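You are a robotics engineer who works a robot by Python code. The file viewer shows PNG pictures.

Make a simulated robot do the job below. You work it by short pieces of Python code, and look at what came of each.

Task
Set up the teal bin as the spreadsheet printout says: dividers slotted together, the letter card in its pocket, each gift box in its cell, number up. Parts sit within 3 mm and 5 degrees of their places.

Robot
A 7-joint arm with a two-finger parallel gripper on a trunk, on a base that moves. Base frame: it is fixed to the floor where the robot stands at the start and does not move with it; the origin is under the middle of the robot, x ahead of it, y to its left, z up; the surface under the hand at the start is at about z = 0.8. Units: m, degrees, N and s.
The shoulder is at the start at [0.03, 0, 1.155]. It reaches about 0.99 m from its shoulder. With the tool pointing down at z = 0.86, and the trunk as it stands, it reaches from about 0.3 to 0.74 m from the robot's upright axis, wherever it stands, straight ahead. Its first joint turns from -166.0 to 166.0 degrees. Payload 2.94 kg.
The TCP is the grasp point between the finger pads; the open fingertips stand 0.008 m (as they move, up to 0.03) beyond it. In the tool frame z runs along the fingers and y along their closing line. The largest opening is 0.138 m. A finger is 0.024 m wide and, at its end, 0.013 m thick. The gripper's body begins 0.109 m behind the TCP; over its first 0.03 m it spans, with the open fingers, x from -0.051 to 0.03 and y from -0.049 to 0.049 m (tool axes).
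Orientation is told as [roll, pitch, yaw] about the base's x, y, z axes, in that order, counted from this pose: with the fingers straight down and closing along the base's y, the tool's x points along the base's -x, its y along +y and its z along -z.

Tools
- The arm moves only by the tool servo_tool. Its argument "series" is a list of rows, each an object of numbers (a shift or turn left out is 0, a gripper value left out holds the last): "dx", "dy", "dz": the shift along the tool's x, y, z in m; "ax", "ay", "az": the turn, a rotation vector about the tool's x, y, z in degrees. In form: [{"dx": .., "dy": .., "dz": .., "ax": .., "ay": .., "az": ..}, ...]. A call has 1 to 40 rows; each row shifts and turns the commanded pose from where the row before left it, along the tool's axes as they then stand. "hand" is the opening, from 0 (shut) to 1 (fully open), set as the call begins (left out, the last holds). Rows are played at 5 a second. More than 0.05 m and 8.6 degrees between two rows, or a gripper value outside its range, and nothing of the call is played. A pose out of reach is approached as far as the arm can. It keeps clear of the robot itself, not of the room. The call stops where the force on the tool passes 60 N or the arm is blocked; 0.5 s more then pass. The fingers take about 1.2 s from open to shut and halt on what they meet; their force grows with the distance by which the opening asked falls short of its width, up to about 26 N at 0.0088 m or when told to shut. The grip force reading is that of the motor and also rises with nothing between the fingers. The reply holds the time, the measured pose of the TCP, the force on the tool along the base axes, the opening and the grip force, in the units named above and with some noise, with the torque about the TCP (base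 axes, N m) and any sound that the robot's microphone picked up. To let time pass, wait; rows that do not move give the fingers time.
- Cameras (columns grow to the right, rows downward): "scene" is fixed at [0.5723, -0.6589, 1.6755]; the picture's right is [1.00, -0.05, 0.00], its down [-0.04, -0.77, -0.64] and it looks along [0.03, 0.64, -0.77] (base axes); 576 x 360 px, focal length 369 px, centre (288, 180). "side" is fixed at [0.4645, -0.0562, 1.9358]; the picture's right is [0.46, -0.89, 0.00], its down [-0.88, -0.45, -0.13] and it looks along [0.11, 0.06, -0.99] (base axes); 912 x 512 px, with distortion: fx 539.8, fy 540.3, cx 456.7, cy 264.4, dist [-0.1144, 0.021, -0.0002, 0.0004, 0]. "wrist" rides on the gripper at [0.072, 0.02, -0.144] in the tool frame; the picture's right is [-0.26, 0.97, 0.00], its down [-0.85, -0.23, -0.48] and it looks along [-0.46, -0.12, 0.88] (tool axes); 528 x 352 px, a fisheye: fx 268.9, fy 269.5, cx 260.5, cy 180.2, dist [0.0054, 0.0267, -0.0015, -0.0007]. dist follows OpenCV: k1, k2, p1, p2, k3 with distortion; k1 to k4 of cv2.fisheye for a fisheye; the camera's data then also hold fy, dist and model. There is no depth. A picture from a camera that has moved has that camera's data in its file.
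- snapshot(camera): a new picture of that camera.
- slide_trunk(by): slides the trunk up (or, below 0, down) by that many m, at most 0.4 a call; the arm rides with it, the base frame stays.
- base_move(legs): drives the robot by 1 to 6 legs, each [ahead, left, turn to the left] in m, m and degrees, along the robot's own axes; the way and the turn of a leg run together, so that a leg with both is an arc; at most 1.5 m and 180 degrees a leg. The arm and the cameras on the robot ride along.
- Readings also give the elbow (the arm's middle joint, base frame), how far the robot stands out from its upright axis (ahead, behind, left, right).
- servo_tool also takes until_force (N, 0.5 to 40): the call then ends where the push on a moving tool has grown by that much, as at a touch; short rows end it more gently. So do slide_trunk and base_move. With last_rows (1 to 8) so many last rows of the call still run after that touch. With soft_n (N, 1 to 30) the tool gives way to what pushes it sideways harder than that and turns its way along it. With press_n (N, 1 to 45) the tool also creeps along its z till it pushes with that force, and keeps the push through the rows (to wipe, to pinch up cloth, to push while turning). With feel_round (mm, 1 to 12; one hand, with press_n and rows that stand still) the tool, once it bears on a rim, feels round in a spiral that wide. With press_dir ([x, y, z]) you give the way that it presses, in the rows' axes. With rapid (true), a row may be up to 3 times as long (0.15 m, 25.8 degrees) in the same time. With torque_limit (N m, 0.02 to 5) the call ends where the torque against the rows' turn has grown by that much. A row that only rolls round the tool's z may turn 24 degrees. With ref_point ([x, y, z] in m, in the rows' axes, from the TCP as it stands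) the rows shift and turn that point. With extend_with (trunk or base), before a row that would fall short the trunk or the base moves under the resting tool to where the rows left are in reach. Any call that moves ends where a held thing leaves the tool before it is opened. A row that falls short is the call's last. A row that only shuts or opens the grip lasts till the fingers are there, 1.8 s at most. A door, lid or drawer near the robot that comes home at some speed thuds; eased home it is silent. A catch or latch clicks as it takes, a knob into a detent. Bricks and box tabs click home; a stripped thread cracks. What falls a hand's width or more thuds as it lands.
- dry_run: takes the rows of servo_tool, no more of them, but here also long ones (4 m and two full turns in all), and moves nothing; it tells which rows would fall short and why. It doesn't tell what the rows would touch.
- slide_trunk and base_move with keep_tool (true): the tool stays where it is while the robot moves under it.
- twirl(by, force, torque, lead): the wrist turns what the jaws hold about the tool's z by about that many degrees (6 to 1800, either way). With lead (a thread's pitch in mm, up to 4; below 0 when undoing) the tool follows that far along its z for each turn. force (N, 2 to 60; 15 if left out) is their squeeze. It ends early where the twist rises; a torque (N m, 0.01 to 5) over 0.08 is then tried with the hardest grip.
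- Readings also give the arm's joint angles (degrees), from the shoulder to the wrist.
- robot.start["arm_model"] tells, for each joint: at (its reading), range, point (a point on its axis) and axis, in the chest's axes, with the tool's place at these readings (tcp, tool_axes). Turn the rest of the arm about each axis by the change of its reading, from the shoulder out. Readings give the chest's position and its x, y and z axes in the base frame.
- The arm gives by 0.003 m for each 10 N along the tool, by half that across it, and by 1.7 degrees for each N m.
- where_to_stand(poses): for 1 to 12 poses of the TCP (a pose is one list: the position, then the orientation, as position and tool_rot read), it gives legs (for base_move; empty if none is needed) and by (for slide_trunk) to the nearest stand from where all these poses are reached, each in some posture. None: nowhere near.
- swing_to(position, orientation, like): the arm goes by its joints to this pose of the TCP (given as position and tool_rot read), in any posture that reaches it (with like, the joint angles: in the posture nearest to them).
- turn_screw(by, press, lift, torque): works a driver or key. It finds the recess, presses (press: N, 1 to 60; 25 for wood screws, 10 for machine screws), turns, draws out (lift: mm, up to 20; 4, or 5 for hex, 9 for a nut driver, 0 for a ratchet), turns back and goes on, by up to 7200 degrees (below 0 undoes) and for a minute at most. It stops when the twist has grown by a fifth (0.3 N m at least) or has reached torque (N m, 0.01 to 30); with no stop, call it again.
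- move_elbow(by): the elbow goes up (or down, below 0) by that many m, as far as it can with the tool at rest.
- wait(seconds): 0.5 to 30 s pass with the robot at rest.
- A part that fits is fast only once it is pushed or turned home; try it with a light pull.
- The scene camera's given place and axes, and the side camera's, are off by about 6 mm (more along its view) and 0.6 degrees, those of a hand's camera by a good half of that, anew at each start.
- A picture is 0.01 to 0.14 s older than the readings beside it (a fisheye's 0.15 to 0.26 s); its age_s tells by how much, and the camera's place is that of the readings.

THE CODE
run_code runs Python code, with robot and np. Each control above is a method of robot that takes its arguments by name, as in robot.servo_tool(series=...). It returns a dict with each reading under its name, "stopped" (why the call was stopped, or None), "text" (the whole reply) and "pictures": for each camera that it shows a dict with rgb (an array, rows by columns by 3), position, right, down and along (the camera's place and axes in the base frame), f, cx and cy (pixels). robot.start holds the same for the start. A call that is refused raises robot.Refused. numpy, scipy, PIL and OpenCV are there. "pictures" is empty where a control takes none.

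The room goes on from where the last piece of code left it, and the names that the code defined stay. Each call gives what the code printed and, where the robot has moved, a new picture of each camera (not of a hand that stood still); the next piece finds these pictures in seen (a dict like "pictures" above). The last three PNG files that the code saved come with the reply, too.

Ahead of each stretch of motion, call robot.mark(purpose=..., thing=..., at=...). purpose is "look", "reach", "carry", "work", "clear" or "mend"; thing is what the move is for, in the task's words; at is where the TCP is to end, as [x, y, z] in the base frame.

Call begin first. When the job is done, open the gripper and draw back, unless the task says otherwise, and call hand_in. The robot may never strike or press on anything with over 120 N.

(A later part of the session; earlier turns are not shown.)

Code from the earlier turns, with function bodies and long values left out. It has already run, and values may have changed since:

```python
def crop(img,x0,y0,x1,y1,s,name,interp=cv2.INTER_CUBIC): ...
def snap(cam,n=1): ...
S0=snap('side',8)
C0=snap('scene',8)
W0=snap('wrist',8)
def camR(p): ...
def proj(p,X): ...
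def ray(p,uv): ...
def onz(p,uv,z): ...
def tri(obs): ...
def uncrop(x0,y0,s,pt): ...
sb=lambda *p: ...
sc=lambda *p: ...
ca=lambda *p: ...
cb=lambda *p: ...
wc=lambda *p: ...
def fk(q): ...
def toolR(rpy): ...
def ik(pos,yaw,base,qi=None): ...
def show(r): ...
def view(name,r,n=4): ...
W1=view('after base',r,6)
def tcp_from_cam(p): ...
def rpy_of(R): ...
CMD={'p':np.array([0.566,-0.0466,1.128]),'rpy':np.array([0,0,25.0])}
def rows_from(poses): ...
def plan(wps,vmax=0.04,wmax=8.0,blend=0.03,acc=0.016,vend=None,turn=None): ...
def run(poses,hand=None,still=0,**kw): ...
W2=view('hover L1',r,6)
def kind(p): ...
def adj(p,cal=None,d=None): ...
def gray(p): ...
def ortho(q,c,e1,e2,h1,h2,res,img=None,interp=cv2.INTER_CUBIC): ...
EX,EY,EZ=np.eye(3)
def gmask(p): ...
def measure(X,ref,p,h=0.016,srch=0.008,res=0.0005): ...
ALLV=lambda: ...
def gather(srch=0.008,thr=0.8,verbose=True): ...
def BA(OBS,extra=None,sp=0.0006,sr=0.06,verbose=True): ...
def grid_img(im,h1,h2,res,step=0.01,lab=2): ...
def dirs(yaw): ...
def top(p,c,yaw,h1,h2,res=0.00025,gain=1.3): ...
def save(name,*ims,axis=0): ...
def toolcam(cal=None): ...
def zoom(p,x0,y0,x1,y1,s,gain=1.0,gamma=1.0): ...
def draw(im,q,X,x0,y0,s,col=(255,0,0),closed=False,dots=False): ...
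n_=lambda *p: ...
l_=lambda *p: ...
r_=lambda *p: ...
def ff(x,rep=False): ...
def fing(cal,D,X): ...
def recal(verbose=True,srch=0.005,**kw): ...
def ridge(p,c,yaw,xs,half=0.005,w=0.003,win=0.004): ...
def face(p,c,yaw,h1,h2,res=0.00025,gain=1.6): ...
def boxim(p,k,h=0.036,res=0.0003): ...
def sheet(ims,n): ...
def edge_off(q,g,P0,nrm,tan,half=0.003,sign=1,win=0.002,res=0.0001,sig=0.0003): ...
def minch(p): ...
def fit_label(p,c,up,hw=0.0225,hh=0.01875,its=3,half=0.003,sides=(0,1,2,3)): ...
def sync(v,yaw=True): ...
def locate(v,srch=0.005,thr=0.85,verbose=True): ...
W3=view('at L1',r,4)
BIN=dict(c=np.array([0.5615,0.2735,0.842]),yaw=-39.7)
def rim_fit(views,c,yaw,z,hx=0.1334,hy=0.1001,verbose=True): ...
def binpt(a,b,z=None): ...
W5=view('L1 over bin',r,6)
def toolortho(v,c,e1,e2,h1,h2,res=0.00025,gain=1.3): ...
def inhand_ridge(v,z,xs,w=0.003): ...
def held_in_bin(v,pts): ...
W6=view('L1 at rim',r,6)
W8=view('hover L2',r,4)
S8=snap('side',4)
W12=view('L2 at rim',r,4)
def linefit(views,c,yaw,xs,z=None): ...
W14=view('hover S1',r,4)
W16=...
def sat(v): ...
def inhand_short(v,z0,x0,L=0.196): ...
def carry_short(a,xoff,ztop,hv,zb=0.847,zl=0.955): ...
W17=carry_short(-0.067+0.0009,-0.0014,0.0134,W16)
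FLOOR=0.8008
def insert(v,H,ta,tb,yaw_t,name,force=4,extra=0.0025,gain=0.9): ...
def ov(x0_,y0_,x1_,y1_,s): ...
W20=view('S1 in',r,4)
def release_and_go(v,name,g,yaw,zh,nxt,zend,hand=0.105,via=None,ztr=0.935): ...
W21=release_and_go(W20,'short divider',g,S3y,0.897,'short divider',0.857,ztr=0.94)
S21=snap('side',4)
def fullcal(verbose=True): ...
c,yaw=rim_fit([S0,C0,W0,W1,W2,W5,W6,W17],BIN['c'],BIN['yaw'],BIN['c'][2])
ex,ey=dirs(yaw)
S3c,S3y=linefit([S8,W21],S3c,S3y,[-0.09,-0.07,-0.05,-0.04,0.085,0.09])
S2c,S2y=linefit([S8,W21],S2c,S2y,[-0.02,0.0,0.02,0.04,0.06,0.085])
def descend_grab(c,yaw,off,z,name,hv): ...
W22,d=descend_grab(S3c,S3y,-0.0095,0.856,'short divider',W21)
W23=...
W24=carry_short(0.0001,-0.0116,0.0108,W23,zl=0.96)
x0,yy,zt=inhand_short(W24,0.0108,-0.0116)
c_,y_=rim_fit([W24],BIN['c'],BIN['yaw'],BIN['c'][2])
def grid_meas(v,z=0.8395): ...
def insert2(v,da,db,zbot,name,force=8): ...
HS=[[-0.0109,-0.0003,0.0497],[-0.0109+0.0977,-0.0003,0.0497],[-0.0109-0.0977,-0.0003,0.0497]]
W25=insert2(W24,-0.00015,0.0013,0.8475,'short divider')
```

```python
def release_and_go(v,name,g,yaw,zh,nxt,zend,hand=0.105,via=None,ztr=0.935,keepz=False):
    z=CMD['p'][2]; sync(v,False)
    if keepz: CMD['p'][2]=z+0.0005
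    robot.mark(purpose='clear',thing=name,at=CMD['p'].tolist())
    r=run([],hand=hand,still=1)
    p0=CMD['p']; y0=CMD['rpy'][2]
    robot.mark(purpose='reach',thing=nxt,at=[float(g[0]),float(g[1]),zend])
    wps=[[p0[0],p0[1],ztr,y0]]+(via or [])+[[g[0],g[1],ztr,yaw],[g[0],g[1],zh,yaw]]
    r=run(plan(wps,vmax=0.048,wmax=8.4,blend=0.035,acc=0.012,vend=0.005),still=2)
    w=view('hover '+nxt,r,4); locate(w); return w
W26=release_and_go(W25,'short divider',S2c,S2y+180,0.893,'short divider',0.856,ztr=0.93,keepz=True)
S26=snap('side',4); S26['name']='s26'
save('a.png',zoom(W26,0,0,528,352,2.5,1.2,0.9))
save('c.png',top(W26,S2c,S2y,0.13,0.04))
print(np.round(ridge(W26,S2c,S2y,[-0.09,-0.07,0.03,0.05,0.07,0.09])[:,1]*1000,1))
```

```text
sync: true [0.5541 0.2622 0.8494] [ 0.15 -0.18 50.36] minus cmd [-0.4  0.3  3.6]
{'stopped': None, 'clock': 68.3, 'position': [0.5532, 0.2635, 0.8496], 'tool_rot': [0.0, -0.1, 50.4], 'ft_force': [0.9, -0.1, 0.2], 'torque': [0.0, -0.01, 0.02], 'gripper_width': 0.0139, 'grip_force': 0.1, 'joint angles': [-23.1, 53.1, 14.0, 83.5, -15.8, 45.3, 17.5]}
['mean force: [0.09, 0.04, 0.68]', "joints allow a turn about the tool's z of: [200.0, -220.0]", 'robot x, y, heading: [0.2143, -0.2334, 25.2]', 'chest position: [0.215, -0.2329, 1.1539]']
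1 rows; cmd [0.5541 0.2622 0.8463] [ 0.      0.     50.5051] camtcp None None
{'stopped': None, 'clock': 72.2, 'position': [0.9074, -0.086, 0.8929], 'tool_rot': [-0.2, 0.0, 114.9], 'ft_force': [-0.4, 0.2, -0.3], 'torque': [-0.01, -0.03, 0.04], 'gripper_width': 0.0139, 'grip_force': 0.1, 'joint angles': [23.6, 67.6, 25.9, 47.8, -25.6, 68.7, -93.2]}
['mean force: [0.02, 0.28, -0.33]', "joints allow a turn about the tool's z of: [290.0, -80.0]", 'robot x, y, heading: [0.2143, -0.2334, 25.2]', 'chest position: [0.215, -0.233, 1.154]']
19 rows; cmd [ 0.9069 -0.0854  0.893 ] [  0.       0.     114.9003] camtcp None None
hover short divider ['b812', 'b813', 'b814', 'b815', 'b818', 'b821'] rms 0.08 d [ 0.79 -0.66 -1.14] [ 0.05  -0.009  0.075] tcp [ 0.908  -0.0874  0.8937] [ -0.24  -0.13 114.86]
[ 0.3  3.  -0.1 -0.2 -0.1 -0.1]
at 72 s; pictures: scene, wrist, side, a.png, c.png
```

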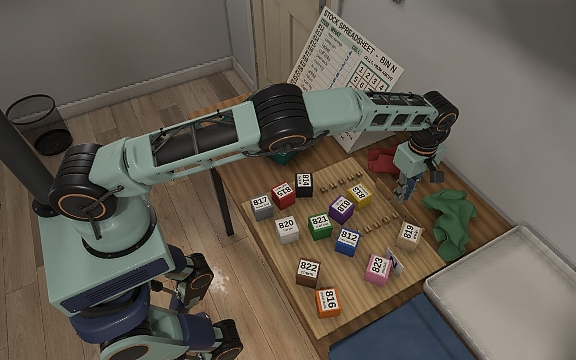

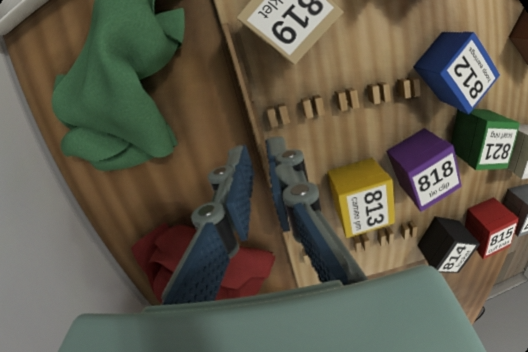

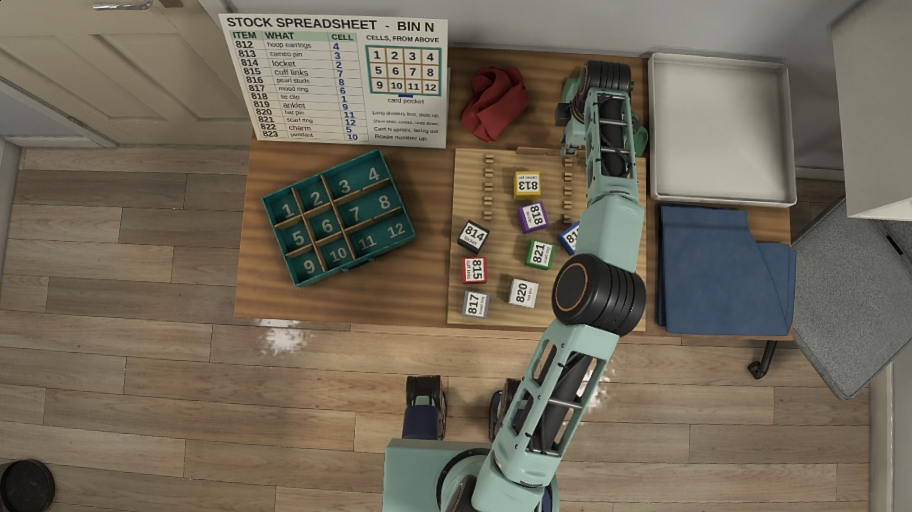

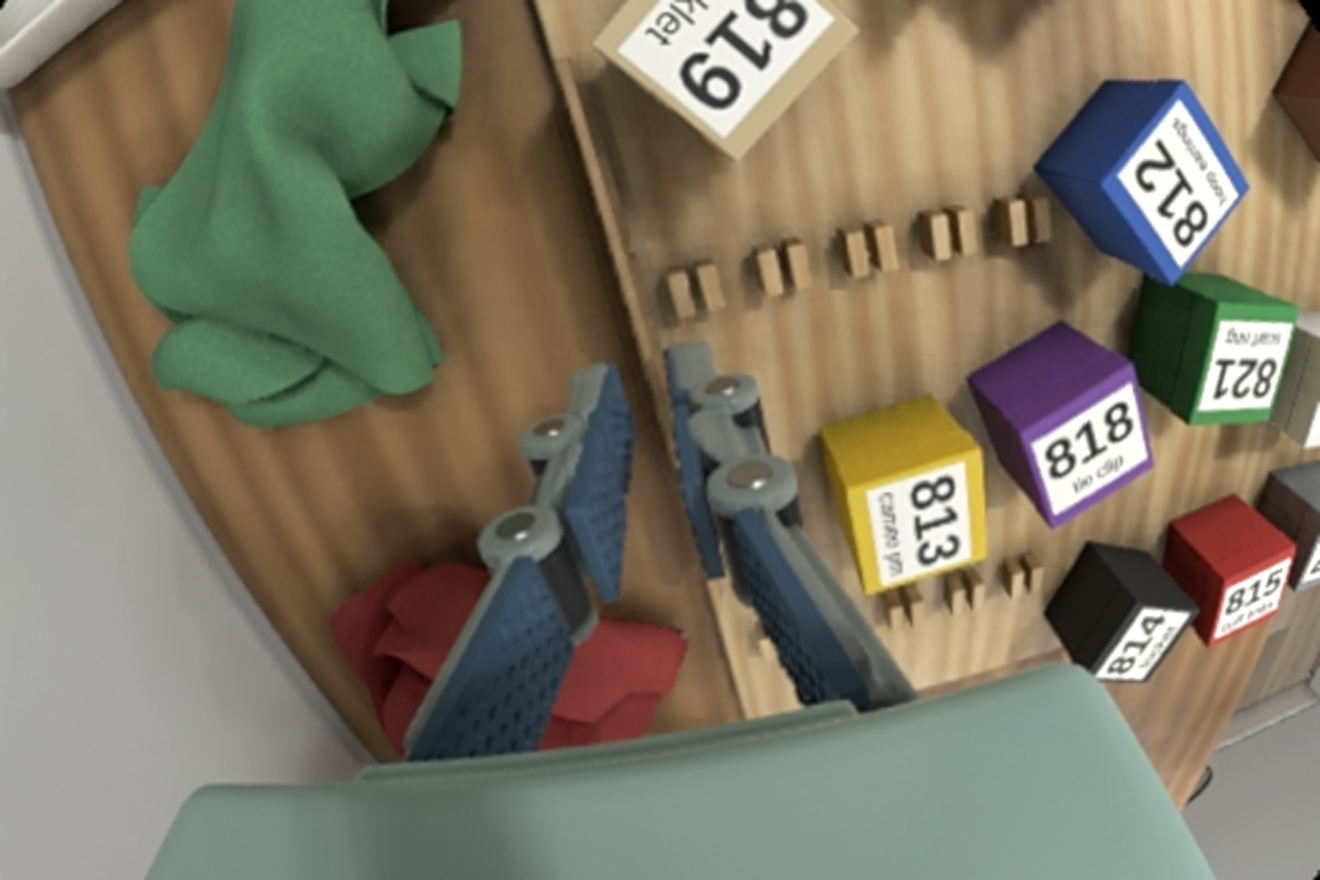

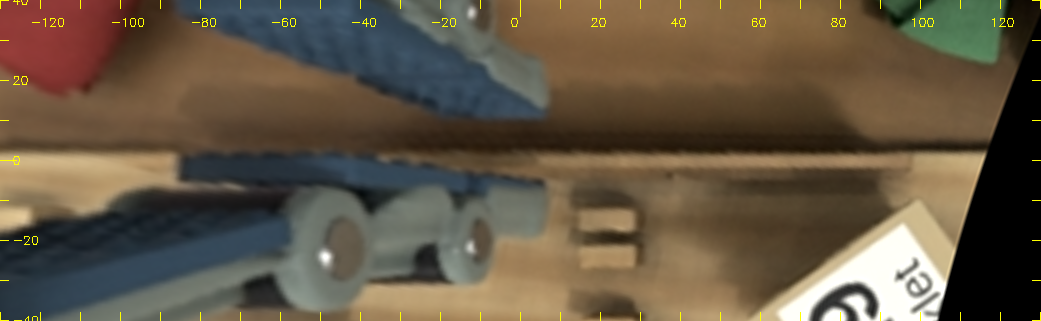

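```python
W27,d=descend_grab(S2c,S2y,-0.001,0.856,'short divider',W26)
if abs(d[1])<0.002:
    r=run([],hand=0.0,still=1)
    W28=view('held S2',r,4); locate(W28)
    save('b.png',toolortho(W27,[0,0,d[2]],-EX,-EY,0.125,0.015,0.0002),toolortho(W28,[0,0,adj(W28)['tcp'][2]-0.8445],-EX,-EY,0.125,0.015,0.0002))
    save('a.png',zoom(W28,130,0,400,300,4,1.2,0.9))
```

```text
{'stopped': None, 'clock': 73.6, 'position': [0.9061, -0.0837, 0.857], 'tool_rot': [-0.2, 0.0, 114.9], 'ft_force': [-0.7, -0.4, 0.5], 'torque': [0.0, 0.02, -0.03], 'gripper_width': 0.0139, 'grip_force': 0.0, 'joint angles': [23.2, 70.6, 25.1, 48.0, -26.0, 65.5, -92.8]}
["joints allow a turn about the tool's z of: [290.0, -90.0]", 'robot x, y, heading: [0.2143, -0.2334, 25.2]', 'chest position: [0.215, -0.2329, 1.1539]']
6 rows; cmd [ 0.9065 -0.0844  0.856 ] [  0.       0.     114.9003] camtcp None None
at short divider ['b812', 'b813', 'b814', 'b818'] rms 0.11 d [ 1.21 -0.81  0.93] [-0.011 -0.005 -0.016] tcp [ 0.9075 -0.0854  0.8575] [ -0.18  -0.14 114.94]
thing in tool [-0.0002  0.0006  0.013 ]
{'stopped': None, 'clock': 74.4, 'position': [0.9062, -0.0838, 0.8571], 'tool_rot': [-0.2, 0.0, 114.9], 'ft_force': [-0.3, 0.7, 0.4], 'torque': [-0.02, -0.03, 0.01], 'gripper_width': 0.0029, 'grip_force': 23.6, 'joint angles': [23.2, 70.6, 25.1, 48.0, -26.1, 65.5, -92.8]}
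['mean force: [0.12, -0.1, 0.17]', "joints allow a turn about the tool's z of: [290.0, -90.0]", 'robot x, y, heading: [0.2143, -0.2334, 25.2]', 'chest position: [0.215, -0.2329, 1.1539]']
1 rows; cmd [ 0.9065 -0.0844  0.856 ] [  0.       0.     114.9003] camtcp None None
held S2 ['b812', 'b813', 'b814', 'b818'] rms 0.09 d [ 0.59 -0.93 -0.24] [-0.012 -0.029 -0.015] tcp [ 0.9069 -0.0855  0.8565] [ -0.22  -0.11 114.93]
at 74 s; pictures: scene, wrist, side, b.png, a.png
```

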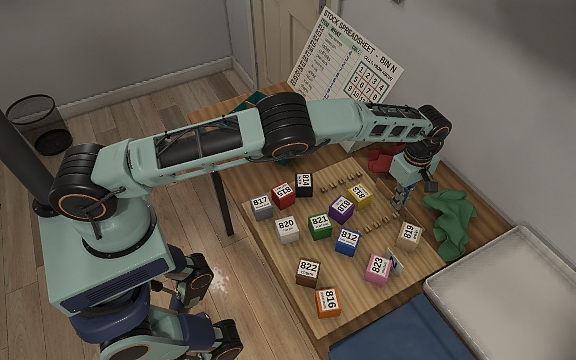

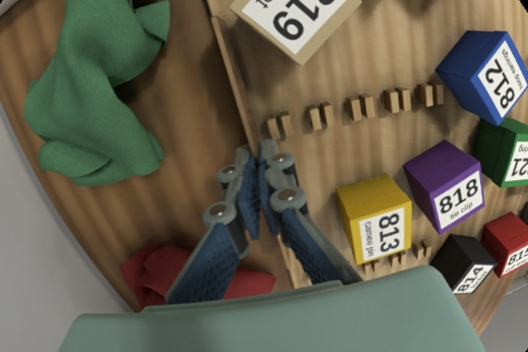

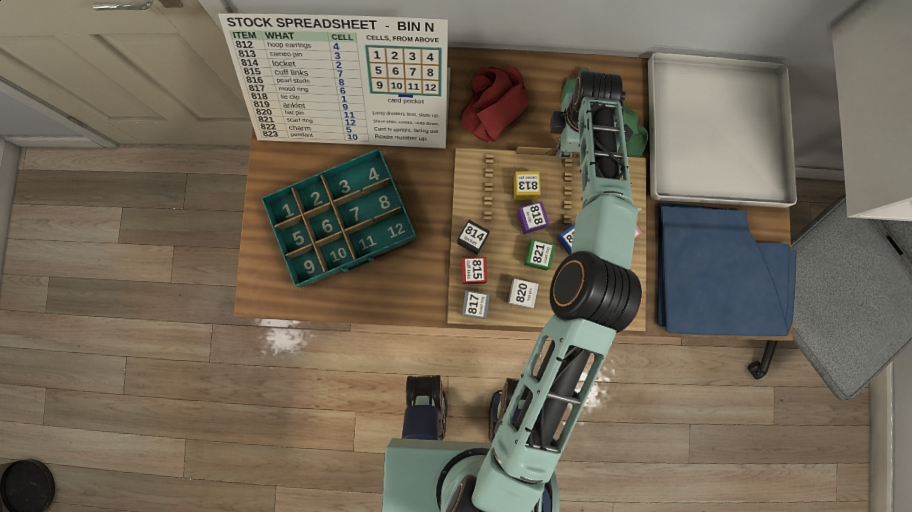

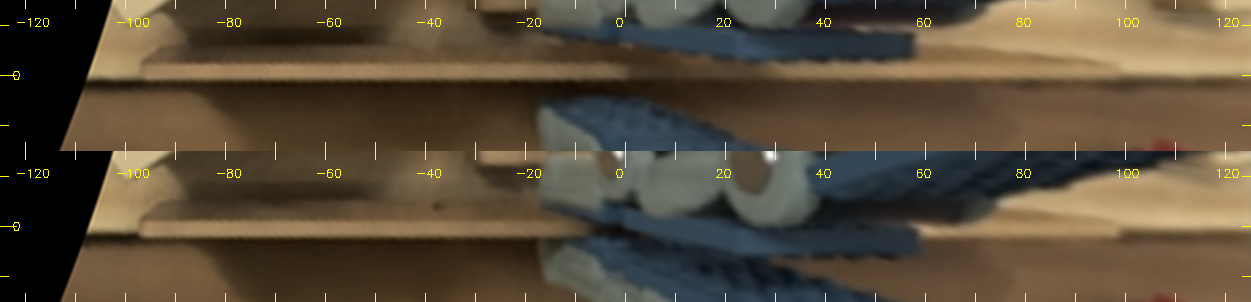

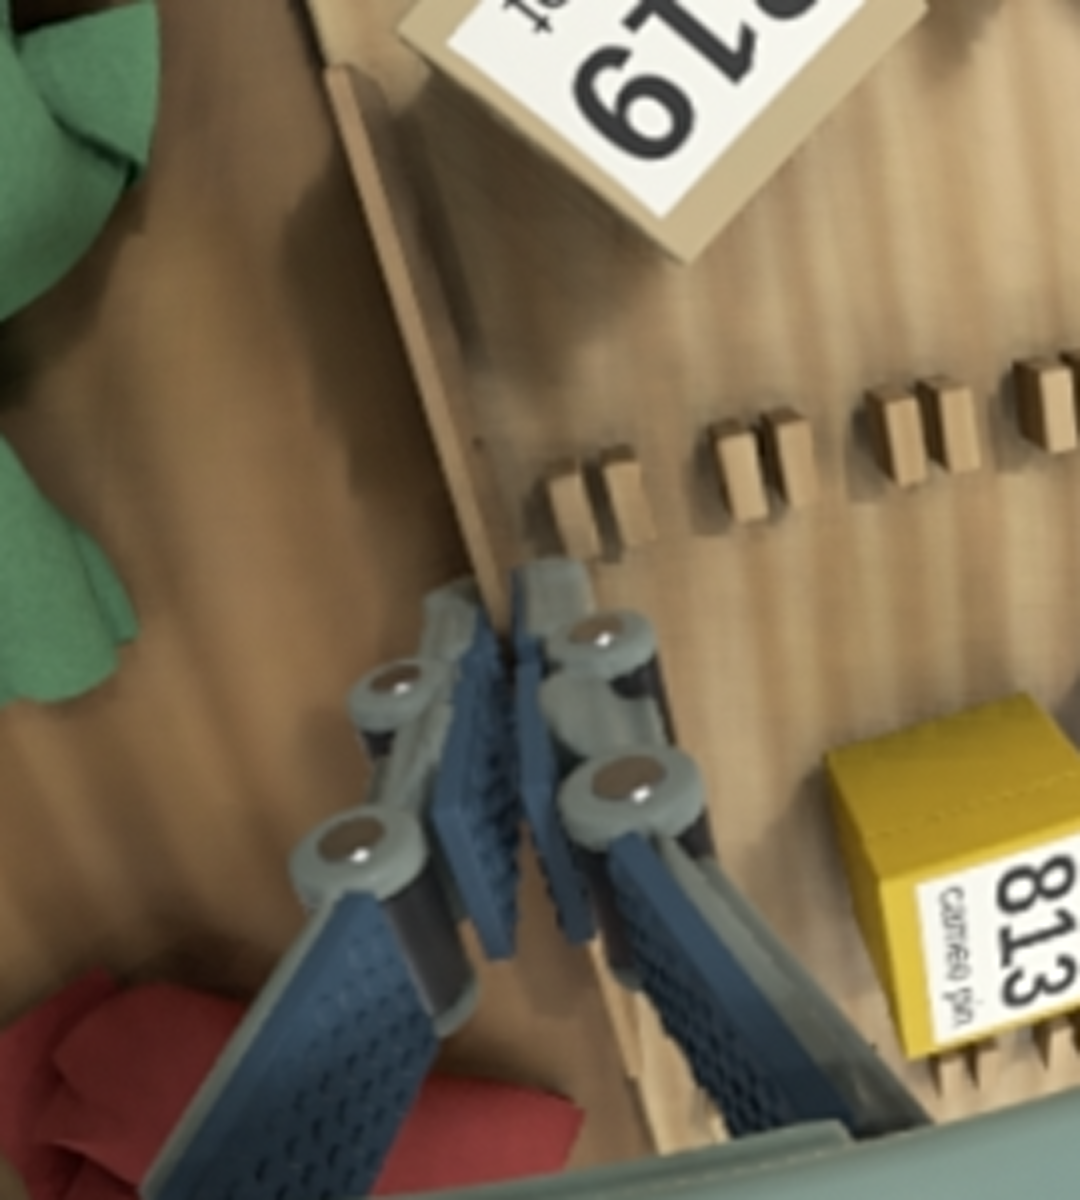

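```python
W29=carry_short(0.0669,-0.0011,0.012,W28,zl=0.95)
locate(W29,thr=0.93)
x0,yy,zt=inhand_short(W29,0.012,-0.0011,L=0.1955)
HS=[[x0,yy,zt+0.039],[x0+0.0977,yy,zt+0.039],[x0-0.0977,yy,zt+0.039]]
print(held_in_bin(W29,HS))
c_,y_=rim_fit([W29],BIN['c'],BIN['yaw'],BIN['c'][2]); print((c_-BIN['c'])@ex,(c_-BIN['c'])@ey)
save('a.png',zoom(W29,0,0,528,352,2.5,1.2,0.9))
save('b.png',top(W29,binpt(0,0,0.8395),BIN['yaw'],0.14,0.11,0.00022,1.4))
grid_meas(W29)
for a in (-0.067,0): print(a,np.round(ridge(W29,binpt(a,0,0.8395),BIN['yaw']+90,[-0.09,-0.06,-0.02,0.02,0.06,0.09],half=0.002)[:,1]*-1000,1))
```

```text
sync: true [ 0.9069 -0.0855  0.8565] [ -0.22  -0.11 114.93] minus cmd [ 0.5 -1.   0.5]
{'stopped': None, 'clock': 78.3, 'position': [0.6131, 0.23, 0.8977], 'tool_rot': [-0.2, 0.1, 50.8], 'ft_force': [0.1, 0.7, 0.5], 'torque': [-0.03, 0.02, -0.01], 'gripper_width': 0.0029, 'grip_force': 22.6, 'joint angles': [-15.6, 49.5, 15.7, 81.5, -15.6, 51.1, 10.2]}
['mean force: [0.39, -0.19, 0.19]', "joints allow a turn about the tool's z of: [200.0, -210.0]", 'robot x, y, heading: [0.2143, -0.2334, 25.2]', 'chest position: [0.2151, -0.233, 1.1554]']
19 rows; cmd [0.6124 0.2274 0.898 ] [ 0.      0.     50.5051] camtcp None None
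S over bin ['b814', 'd6', 'd8', 'd9', 'd10', 'd11', 'd12'] rms 0.11 d [-0.41 -0.32  0.3 ] [ 0.002 -0.024 -0.137] tcp [0.6122 0.229  0.8985] [-0.16 -0.13 50.57]
S over bin ['b814'] rms 0.03 d [-0.86 -0.63  0.15] [-0.008  0.004 -0.029] tcp [0.6118 0.2287 0.8983] [-0.14 -0.11 50.67]
ends 97.36 -102.53 len 199.89 z 12.0 y -0.47 32 19
ends 96.81 -98.69 len 195.49 z 8.53 y 0.0 32 19
ends 96.81 -98.69 len 195.5 z 8.53 y 0.0 32 19
[[ 65.7    0.56 850.82]
 [ 65.98 -97.14 850.63]
 [ 65.41  98.26 851.  ]]
rim [0.5606 0.27   0.8415] -39.36 half 133.65 100.03 n 35 mad 0.14
-0.00022514333084297758 -0.0011670202436050029
long -0.0335 [-0.8 -0.8 -0.8 -0.8 -0.7 -0.6]
  slots [(np.float64(-4.3), np.float64(3.1)), (np.float64(63.0), np.float64(70.5))] ends -131.1 130.2
long 0.0335 [-1.  -0.9 -0.8  2.3 -1.4 -0.8]
  slots [(np.float64(-4.3), np.float64(3.5)), (np.float64(65.0), np.float64(73.0))] ends -131.1 130.4
-0.067 [-0.8 -0.8 -0.9 -1.  -0.8 -0.8]
0 [-0.9 -0.8 -0.8 -0.7 -0.6 -0.4]
at 78 s; pictures: scene, wrist, side, a.png, b.png
```

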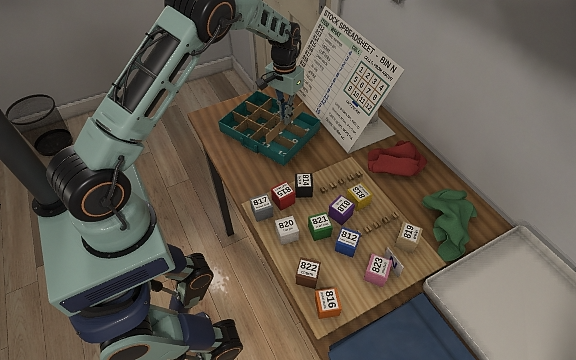

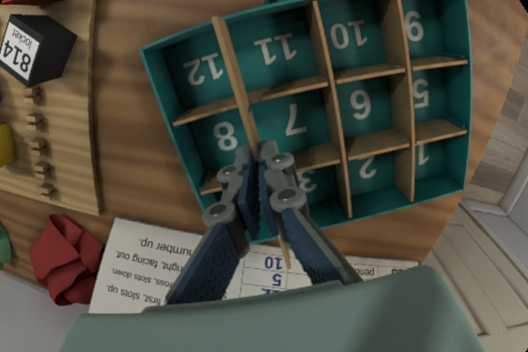

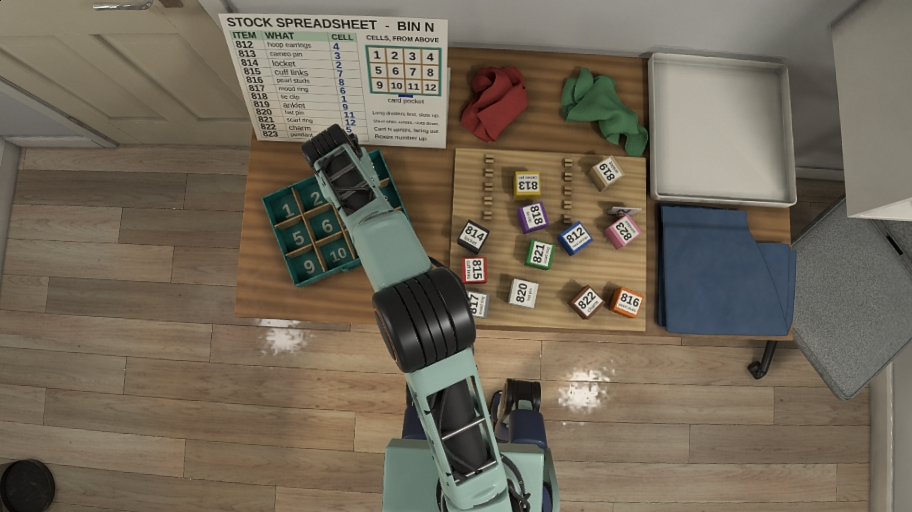

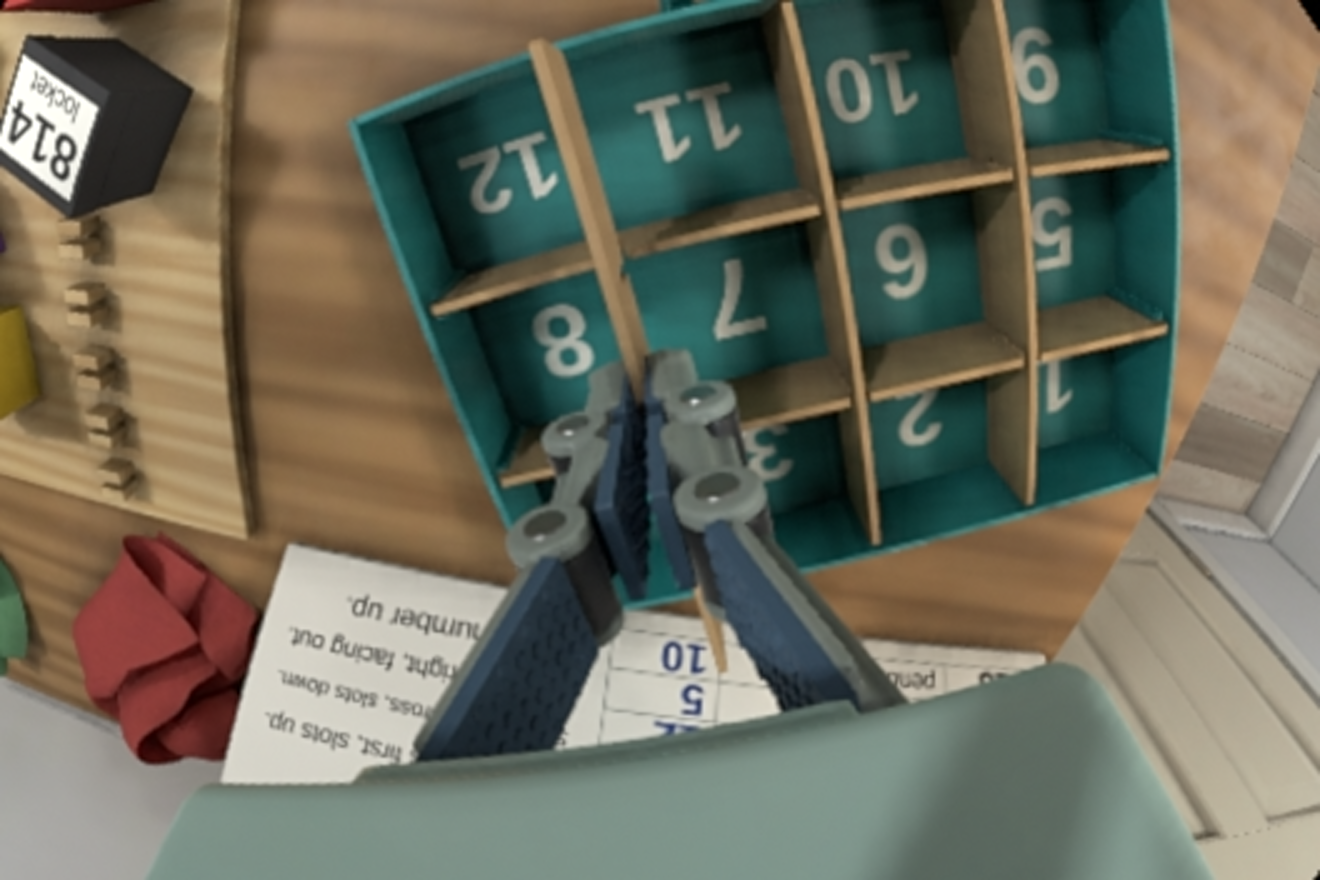

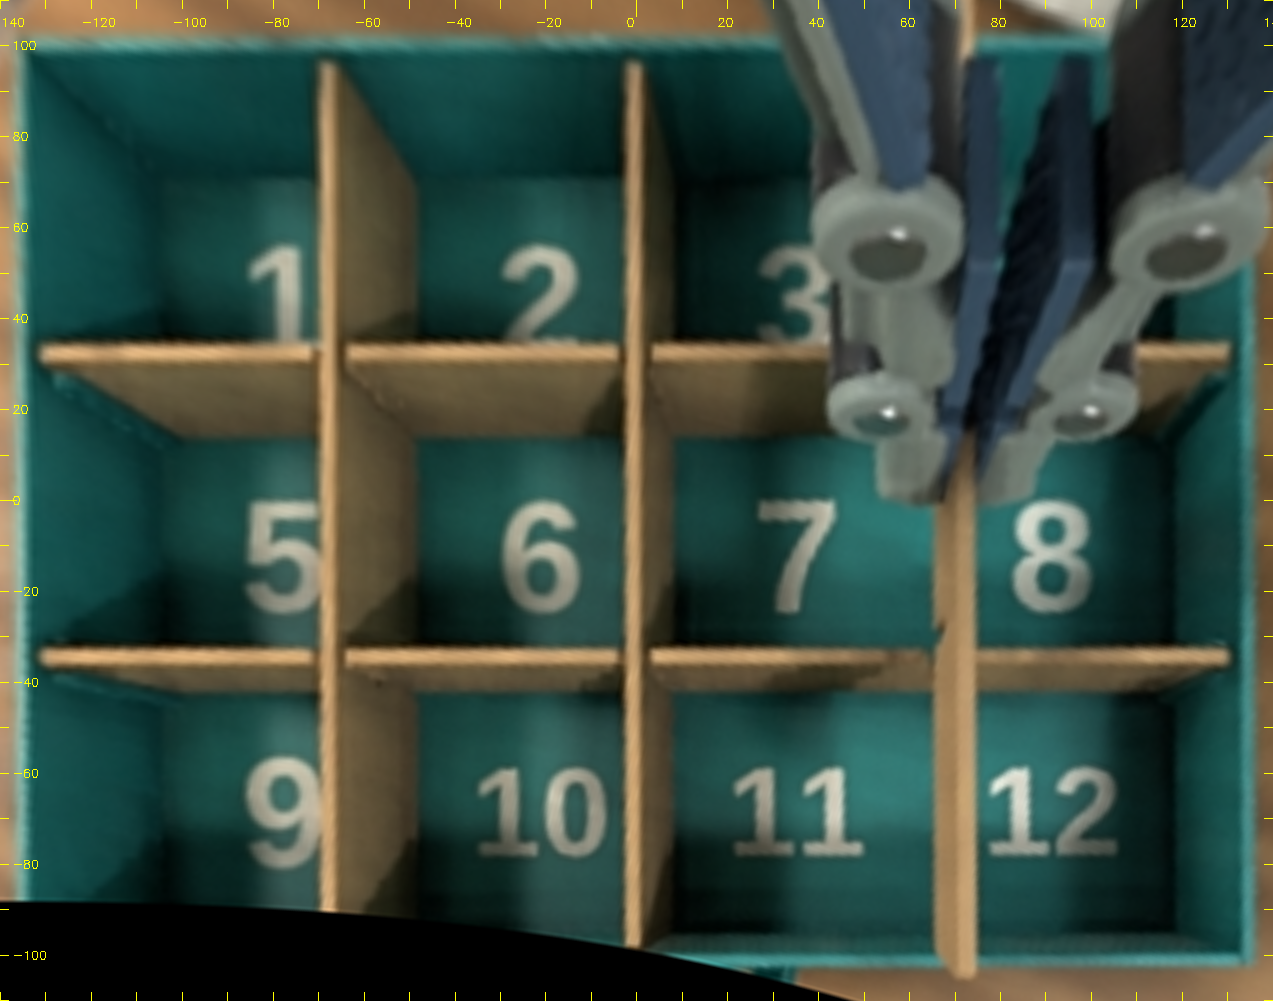

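```python
locate(W29)
HS=[[-0.0008,-0.0004,0.051],[-0.0008+0.0977,-0.0004,0.051],[-0.0008-0.0977,-0.0004,0.051]]
print(held_in_bin(W29,HS))
W30=insert2(W29,0.0004,-0.00105,0.8472,'short divider'); print(held_in_bin(W30,HS)); inhand_short(W30,0.012,-0.001)
save('a.png',zoom(W30,0,0,528,352,2.5,1.2,0.9))
```

```text
S over bin ['b814', 'd6', 'd8', 'd9', 'd10', 'd11', 'd12'] rms 0.11 d [-0.41 -0.32  0.3 ] [ 0.002 -0.024 -0.137] tcp [0.6122 0.229  0.8985] [-0.16 -0.13 50.57]
[[ 66.27   0.97 847.5 ]
 [ 66.37 -96.73 847.27]
 [ 66.16  98.66 847.72]]
sync: true [0.6122 0.229  0.8985] [-0.16 -0.13 50.57] minus cmd [-0.2  1.6  0.5]
{'stopped': None, 'clock': 82.5, 'position': [0.6114, 0.2286, 0.8502], 'tool_rot': [-0.1, -0.1, 50.6], 'ft_force': [1.8, 0.8, 2.4], 'torque': [-0.06, 0.04, -0.04], 'gripper_width': 0.0029, 'grip_force': 22.9, 'joint angles': [-16.4, 53.9, 14.4, 81.8, -16.4, 46.3, 11.0]}
["joints allow a turn about the tool's z of: [210.0, -210.0]", 'robot x, y, heading: [0.2143, -0.2334, 25.2]', 'chest position: [0.215, -0.2331, 1.1554]']
20 rows; cmd [0.6119 0.228  0.85  ] [ 0.      0.     50.5051] camtcp None None
short divider in ['d11'] rms 0.01 d [0.52 0.26 0.01] [ 0.002 -0.003 -0.   ] tcp [0.6116 0.2282 0.8508] [-0.11 -0.08 50.69]
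[[ 66.29  -0.11 799.84]
 [ 66.61 -97.81 799.71]
 [ 65.97  97.59 799.97]]
ends 96.65 -98.69 len 195.33 z 12.0 y -0.35 70 34
ends 96.73 -99.27 len 196.0 z 12.54 y -0.43 70 34
ends 96.73 -99.27 len 196.0 z 12.54 y -0.43 70 34
at 83 s; pictures: scene, wrist, side, a.png
```

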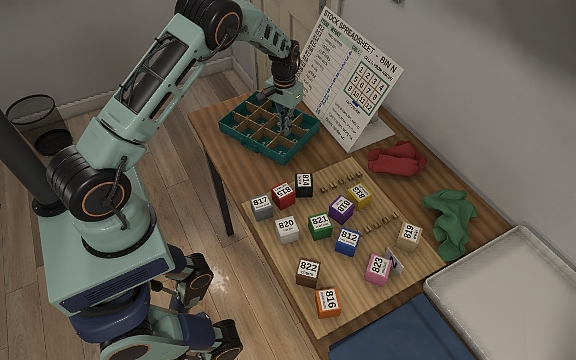

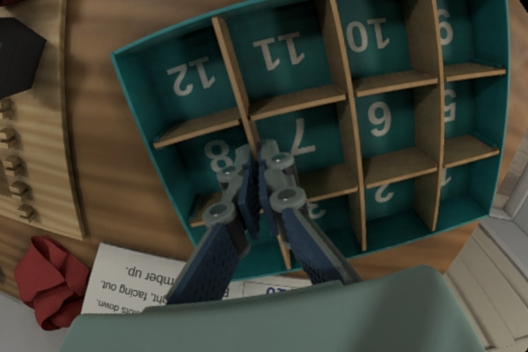

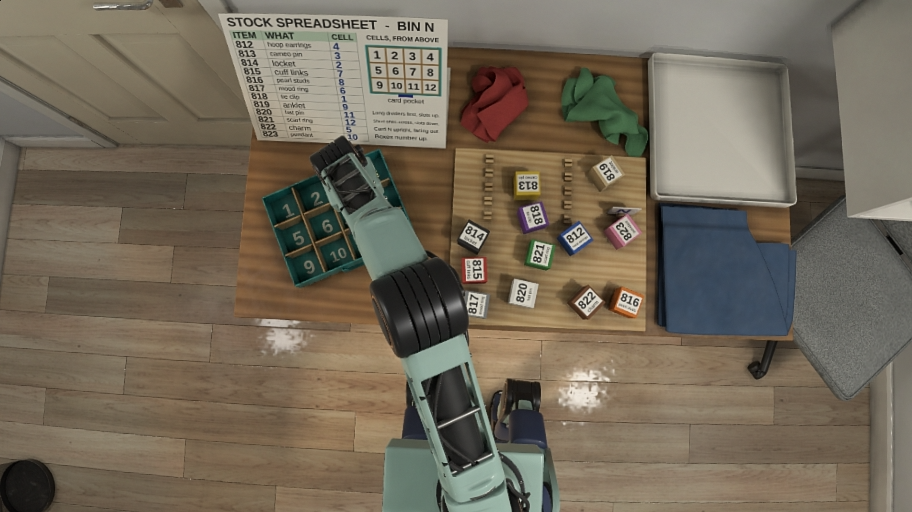

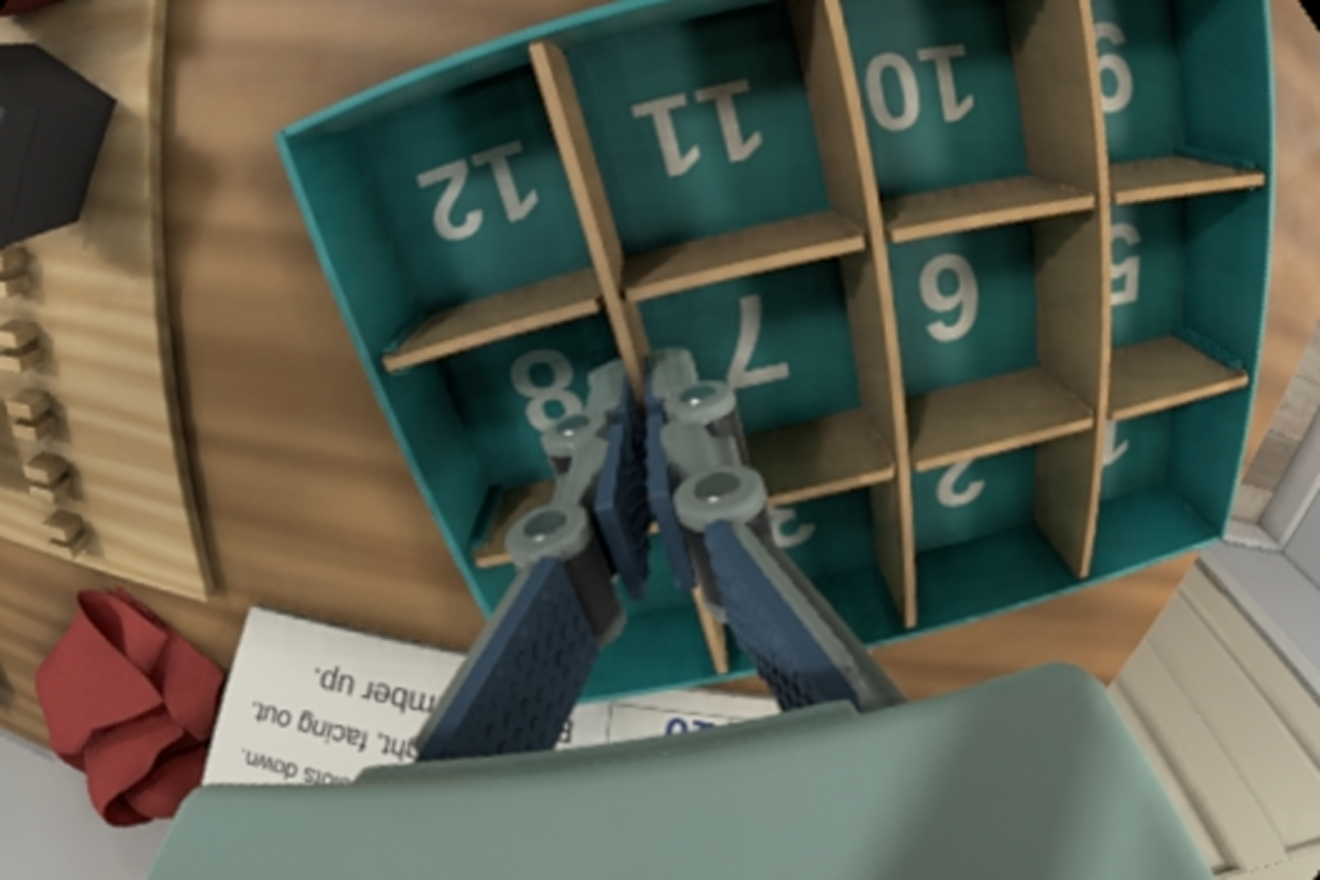

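```python
qS,qC=adj(S0),adj(C0)
A,_=tri([(qS,sb(862,360)),(qC,ca(918,583))]); B,_=tri([(qS,sb(1008,367)),(qC,ca(1014,706))]); print(A,B,np.linalg.norm(A-B))
Kc=(A+B)/2; Ky=np.degrees(np.arctan2(*(B-A)[[1,0]])); print(Kc,Ky)
save('a.png',sheet([top(p,Kc,Ky,0.05,0.02,0.00016,1.1) for p in (S0,C0,W2,W8,W14,W16,W21,W22)],2))
save('b.png',sheet([face(p,Kc-[0,0,0.028],Ky,0.045,0.04,0.0002,1.3) for p in (S0,C0,W2,W8,W14,W16)],3))
def zoomat(p,X,h,s,gain=1.8):
    u=proj(adj(p),X)[0]; x0=int(np.clip(u[0]-h,0,p['rgb'].shape[1]-2*h)); y0=int(np.clip(u[1]-h,0,p['rgb'].shape[0]-2*h))
    return zoom(p,x0,y0,x0+2*h,y0+2*h,s,gain,0.9)
X=binpt(0,-0.104,0.825)
save('c.png',sheet([zoomat(p,X,40,5) for p in (W0,W1,W2,W3,W17,W20,W24,W25,W12)],3))
```

```text
[ 0.8379 -0.2267  0.8606] [ 0.8634 -0.2822  0.8609] 0.06111694475057877
[ 0.8507 -0.2545  0.8608] -65.29820620462019
at 83 s; pictures: a.png, b.png, c.png
```

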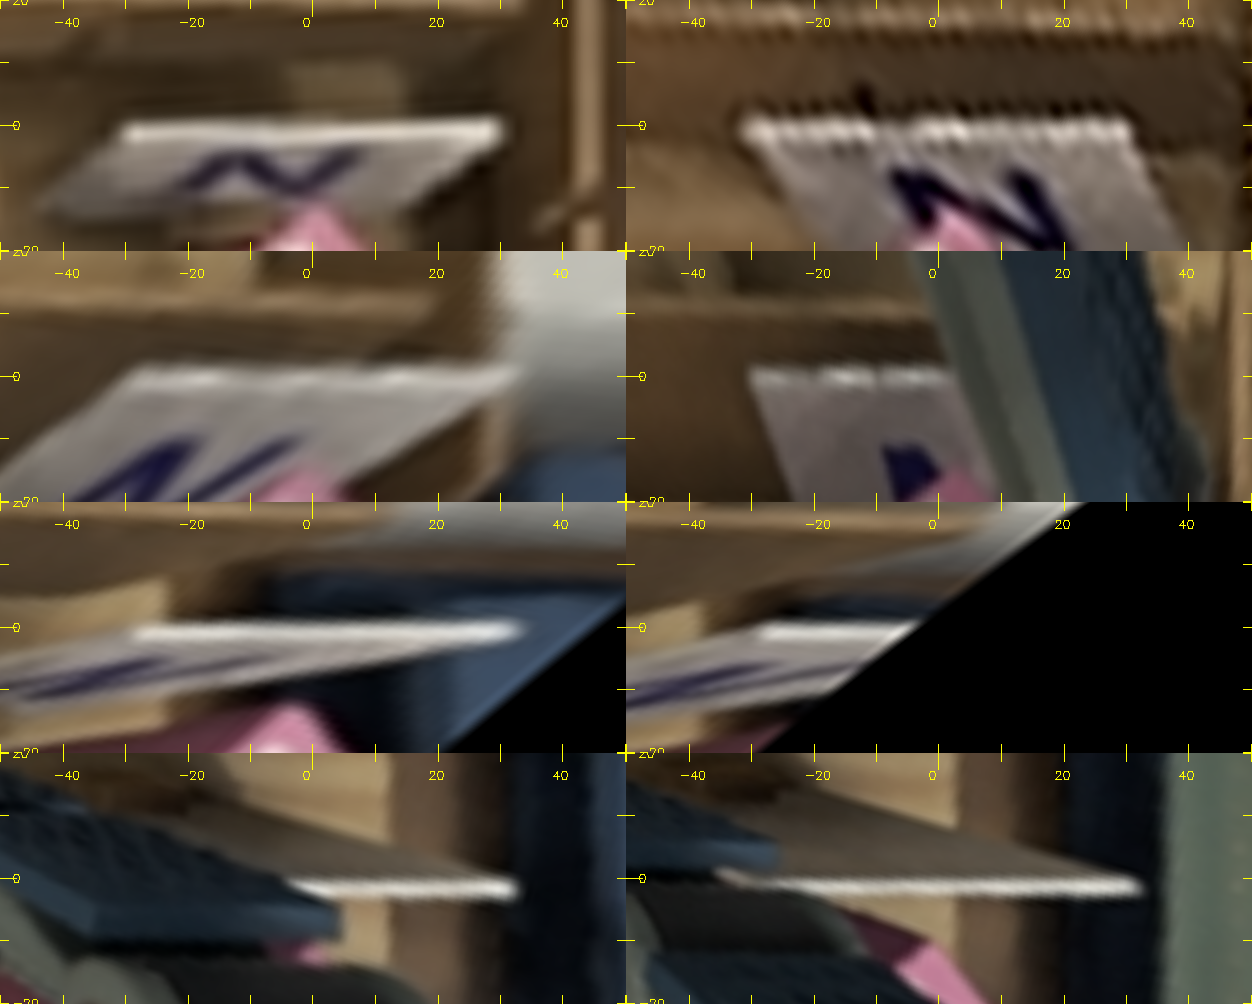

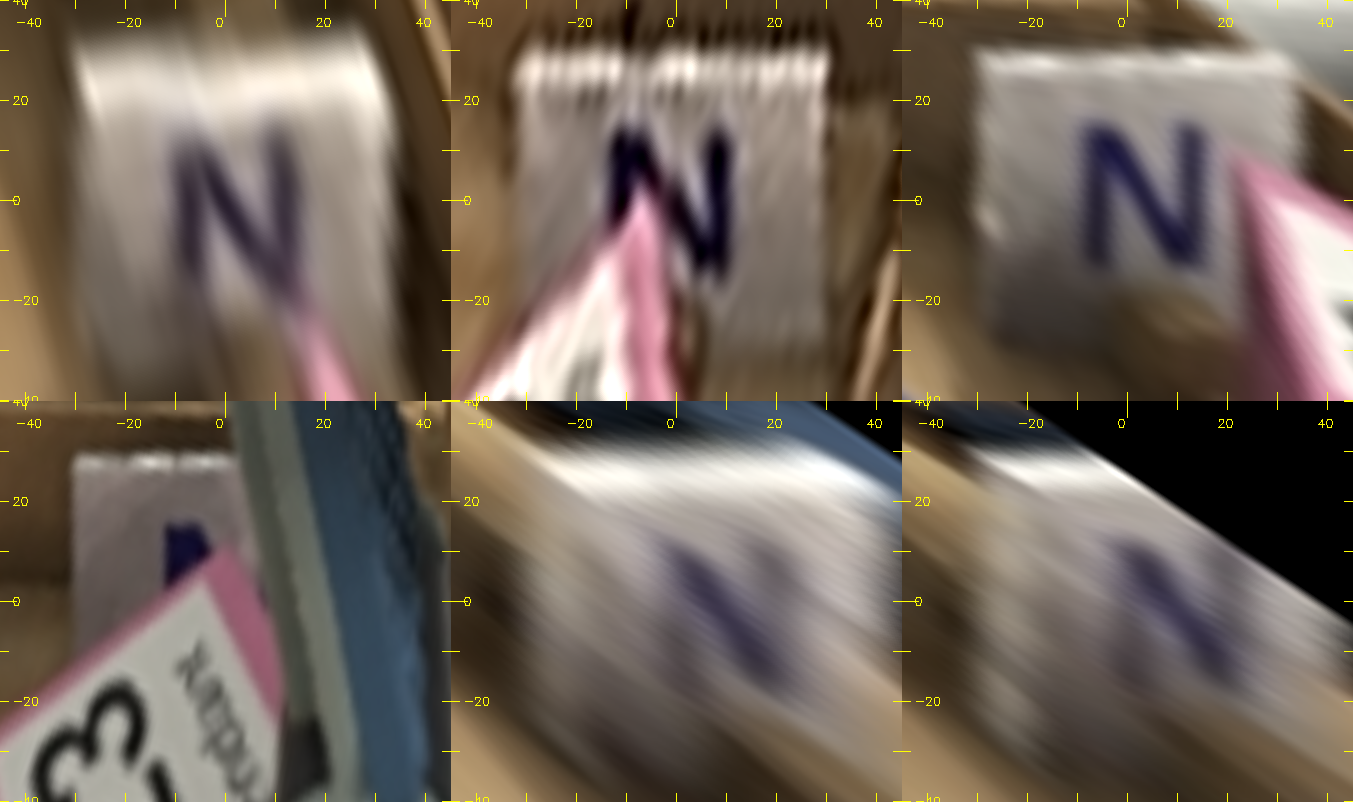

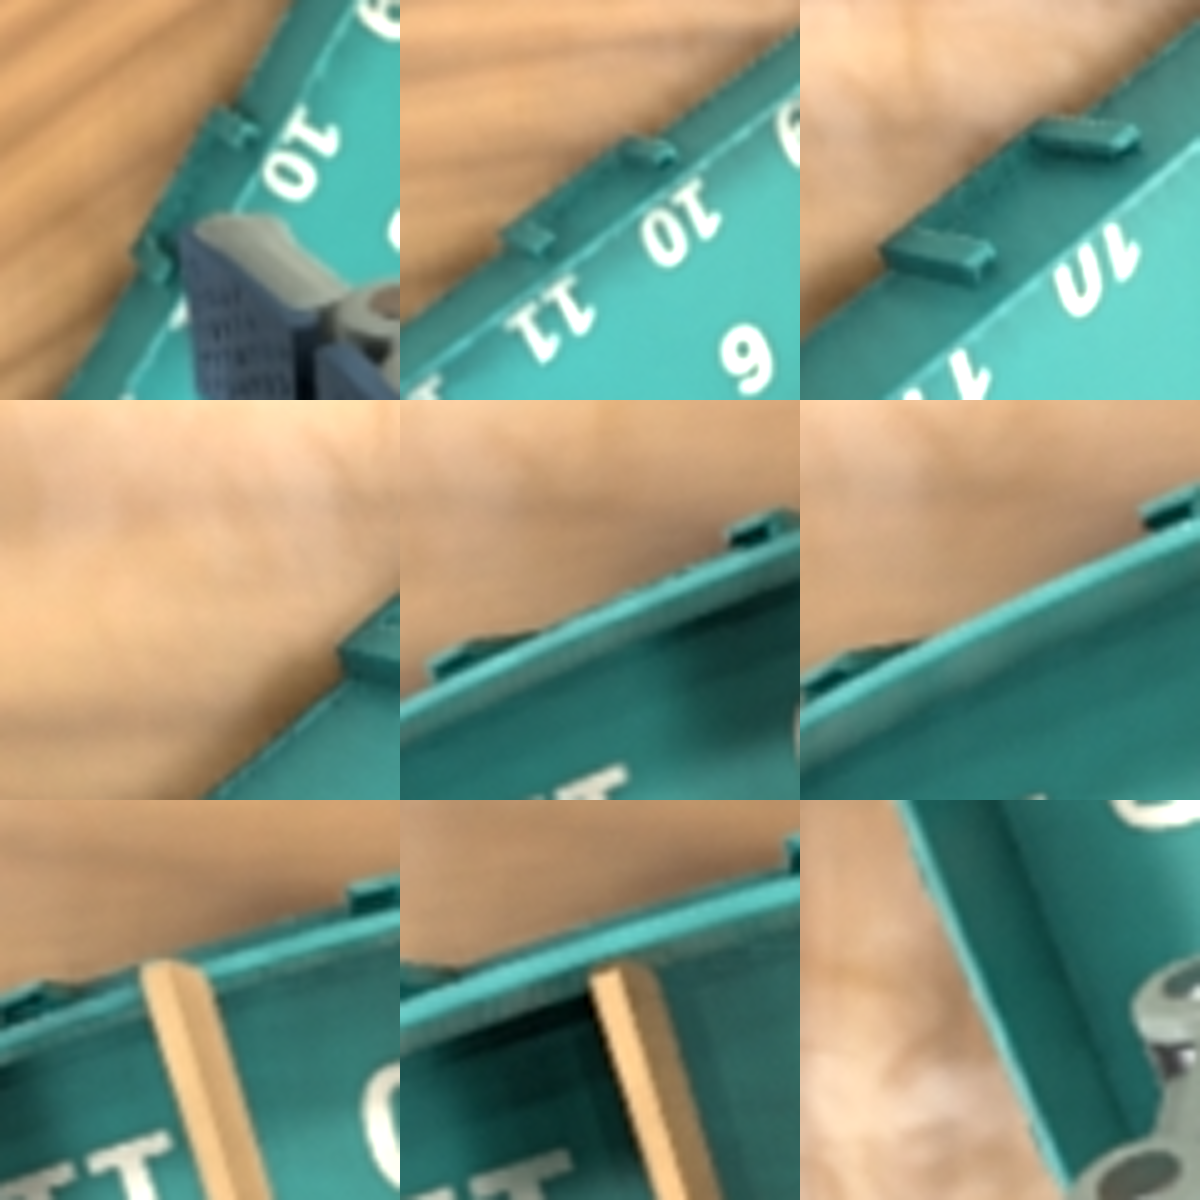

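```python
save('a.png',sheet([top(p,binpt(0,-0.103,z),BIN['yaw'],0.045,0.013,0.00014,2.2) for p in (W2,W1,S0,W17,W24,W25) for z in (0.829,0.803)],2))
save('b.png',sheet([face(p,binpt(0,b,0.82),BIN['yaw'],0.045,0.03,0.00014,2.6) for p in (W2,C0,W0) for b in (-0.1015,-0.1075)],2))
save('c.png',zoomat(W2,binpt(0,-0.104,0.82),36,16,2.2))
```

```text
at 83 s; pictures: a.png, b.png, c.png
```

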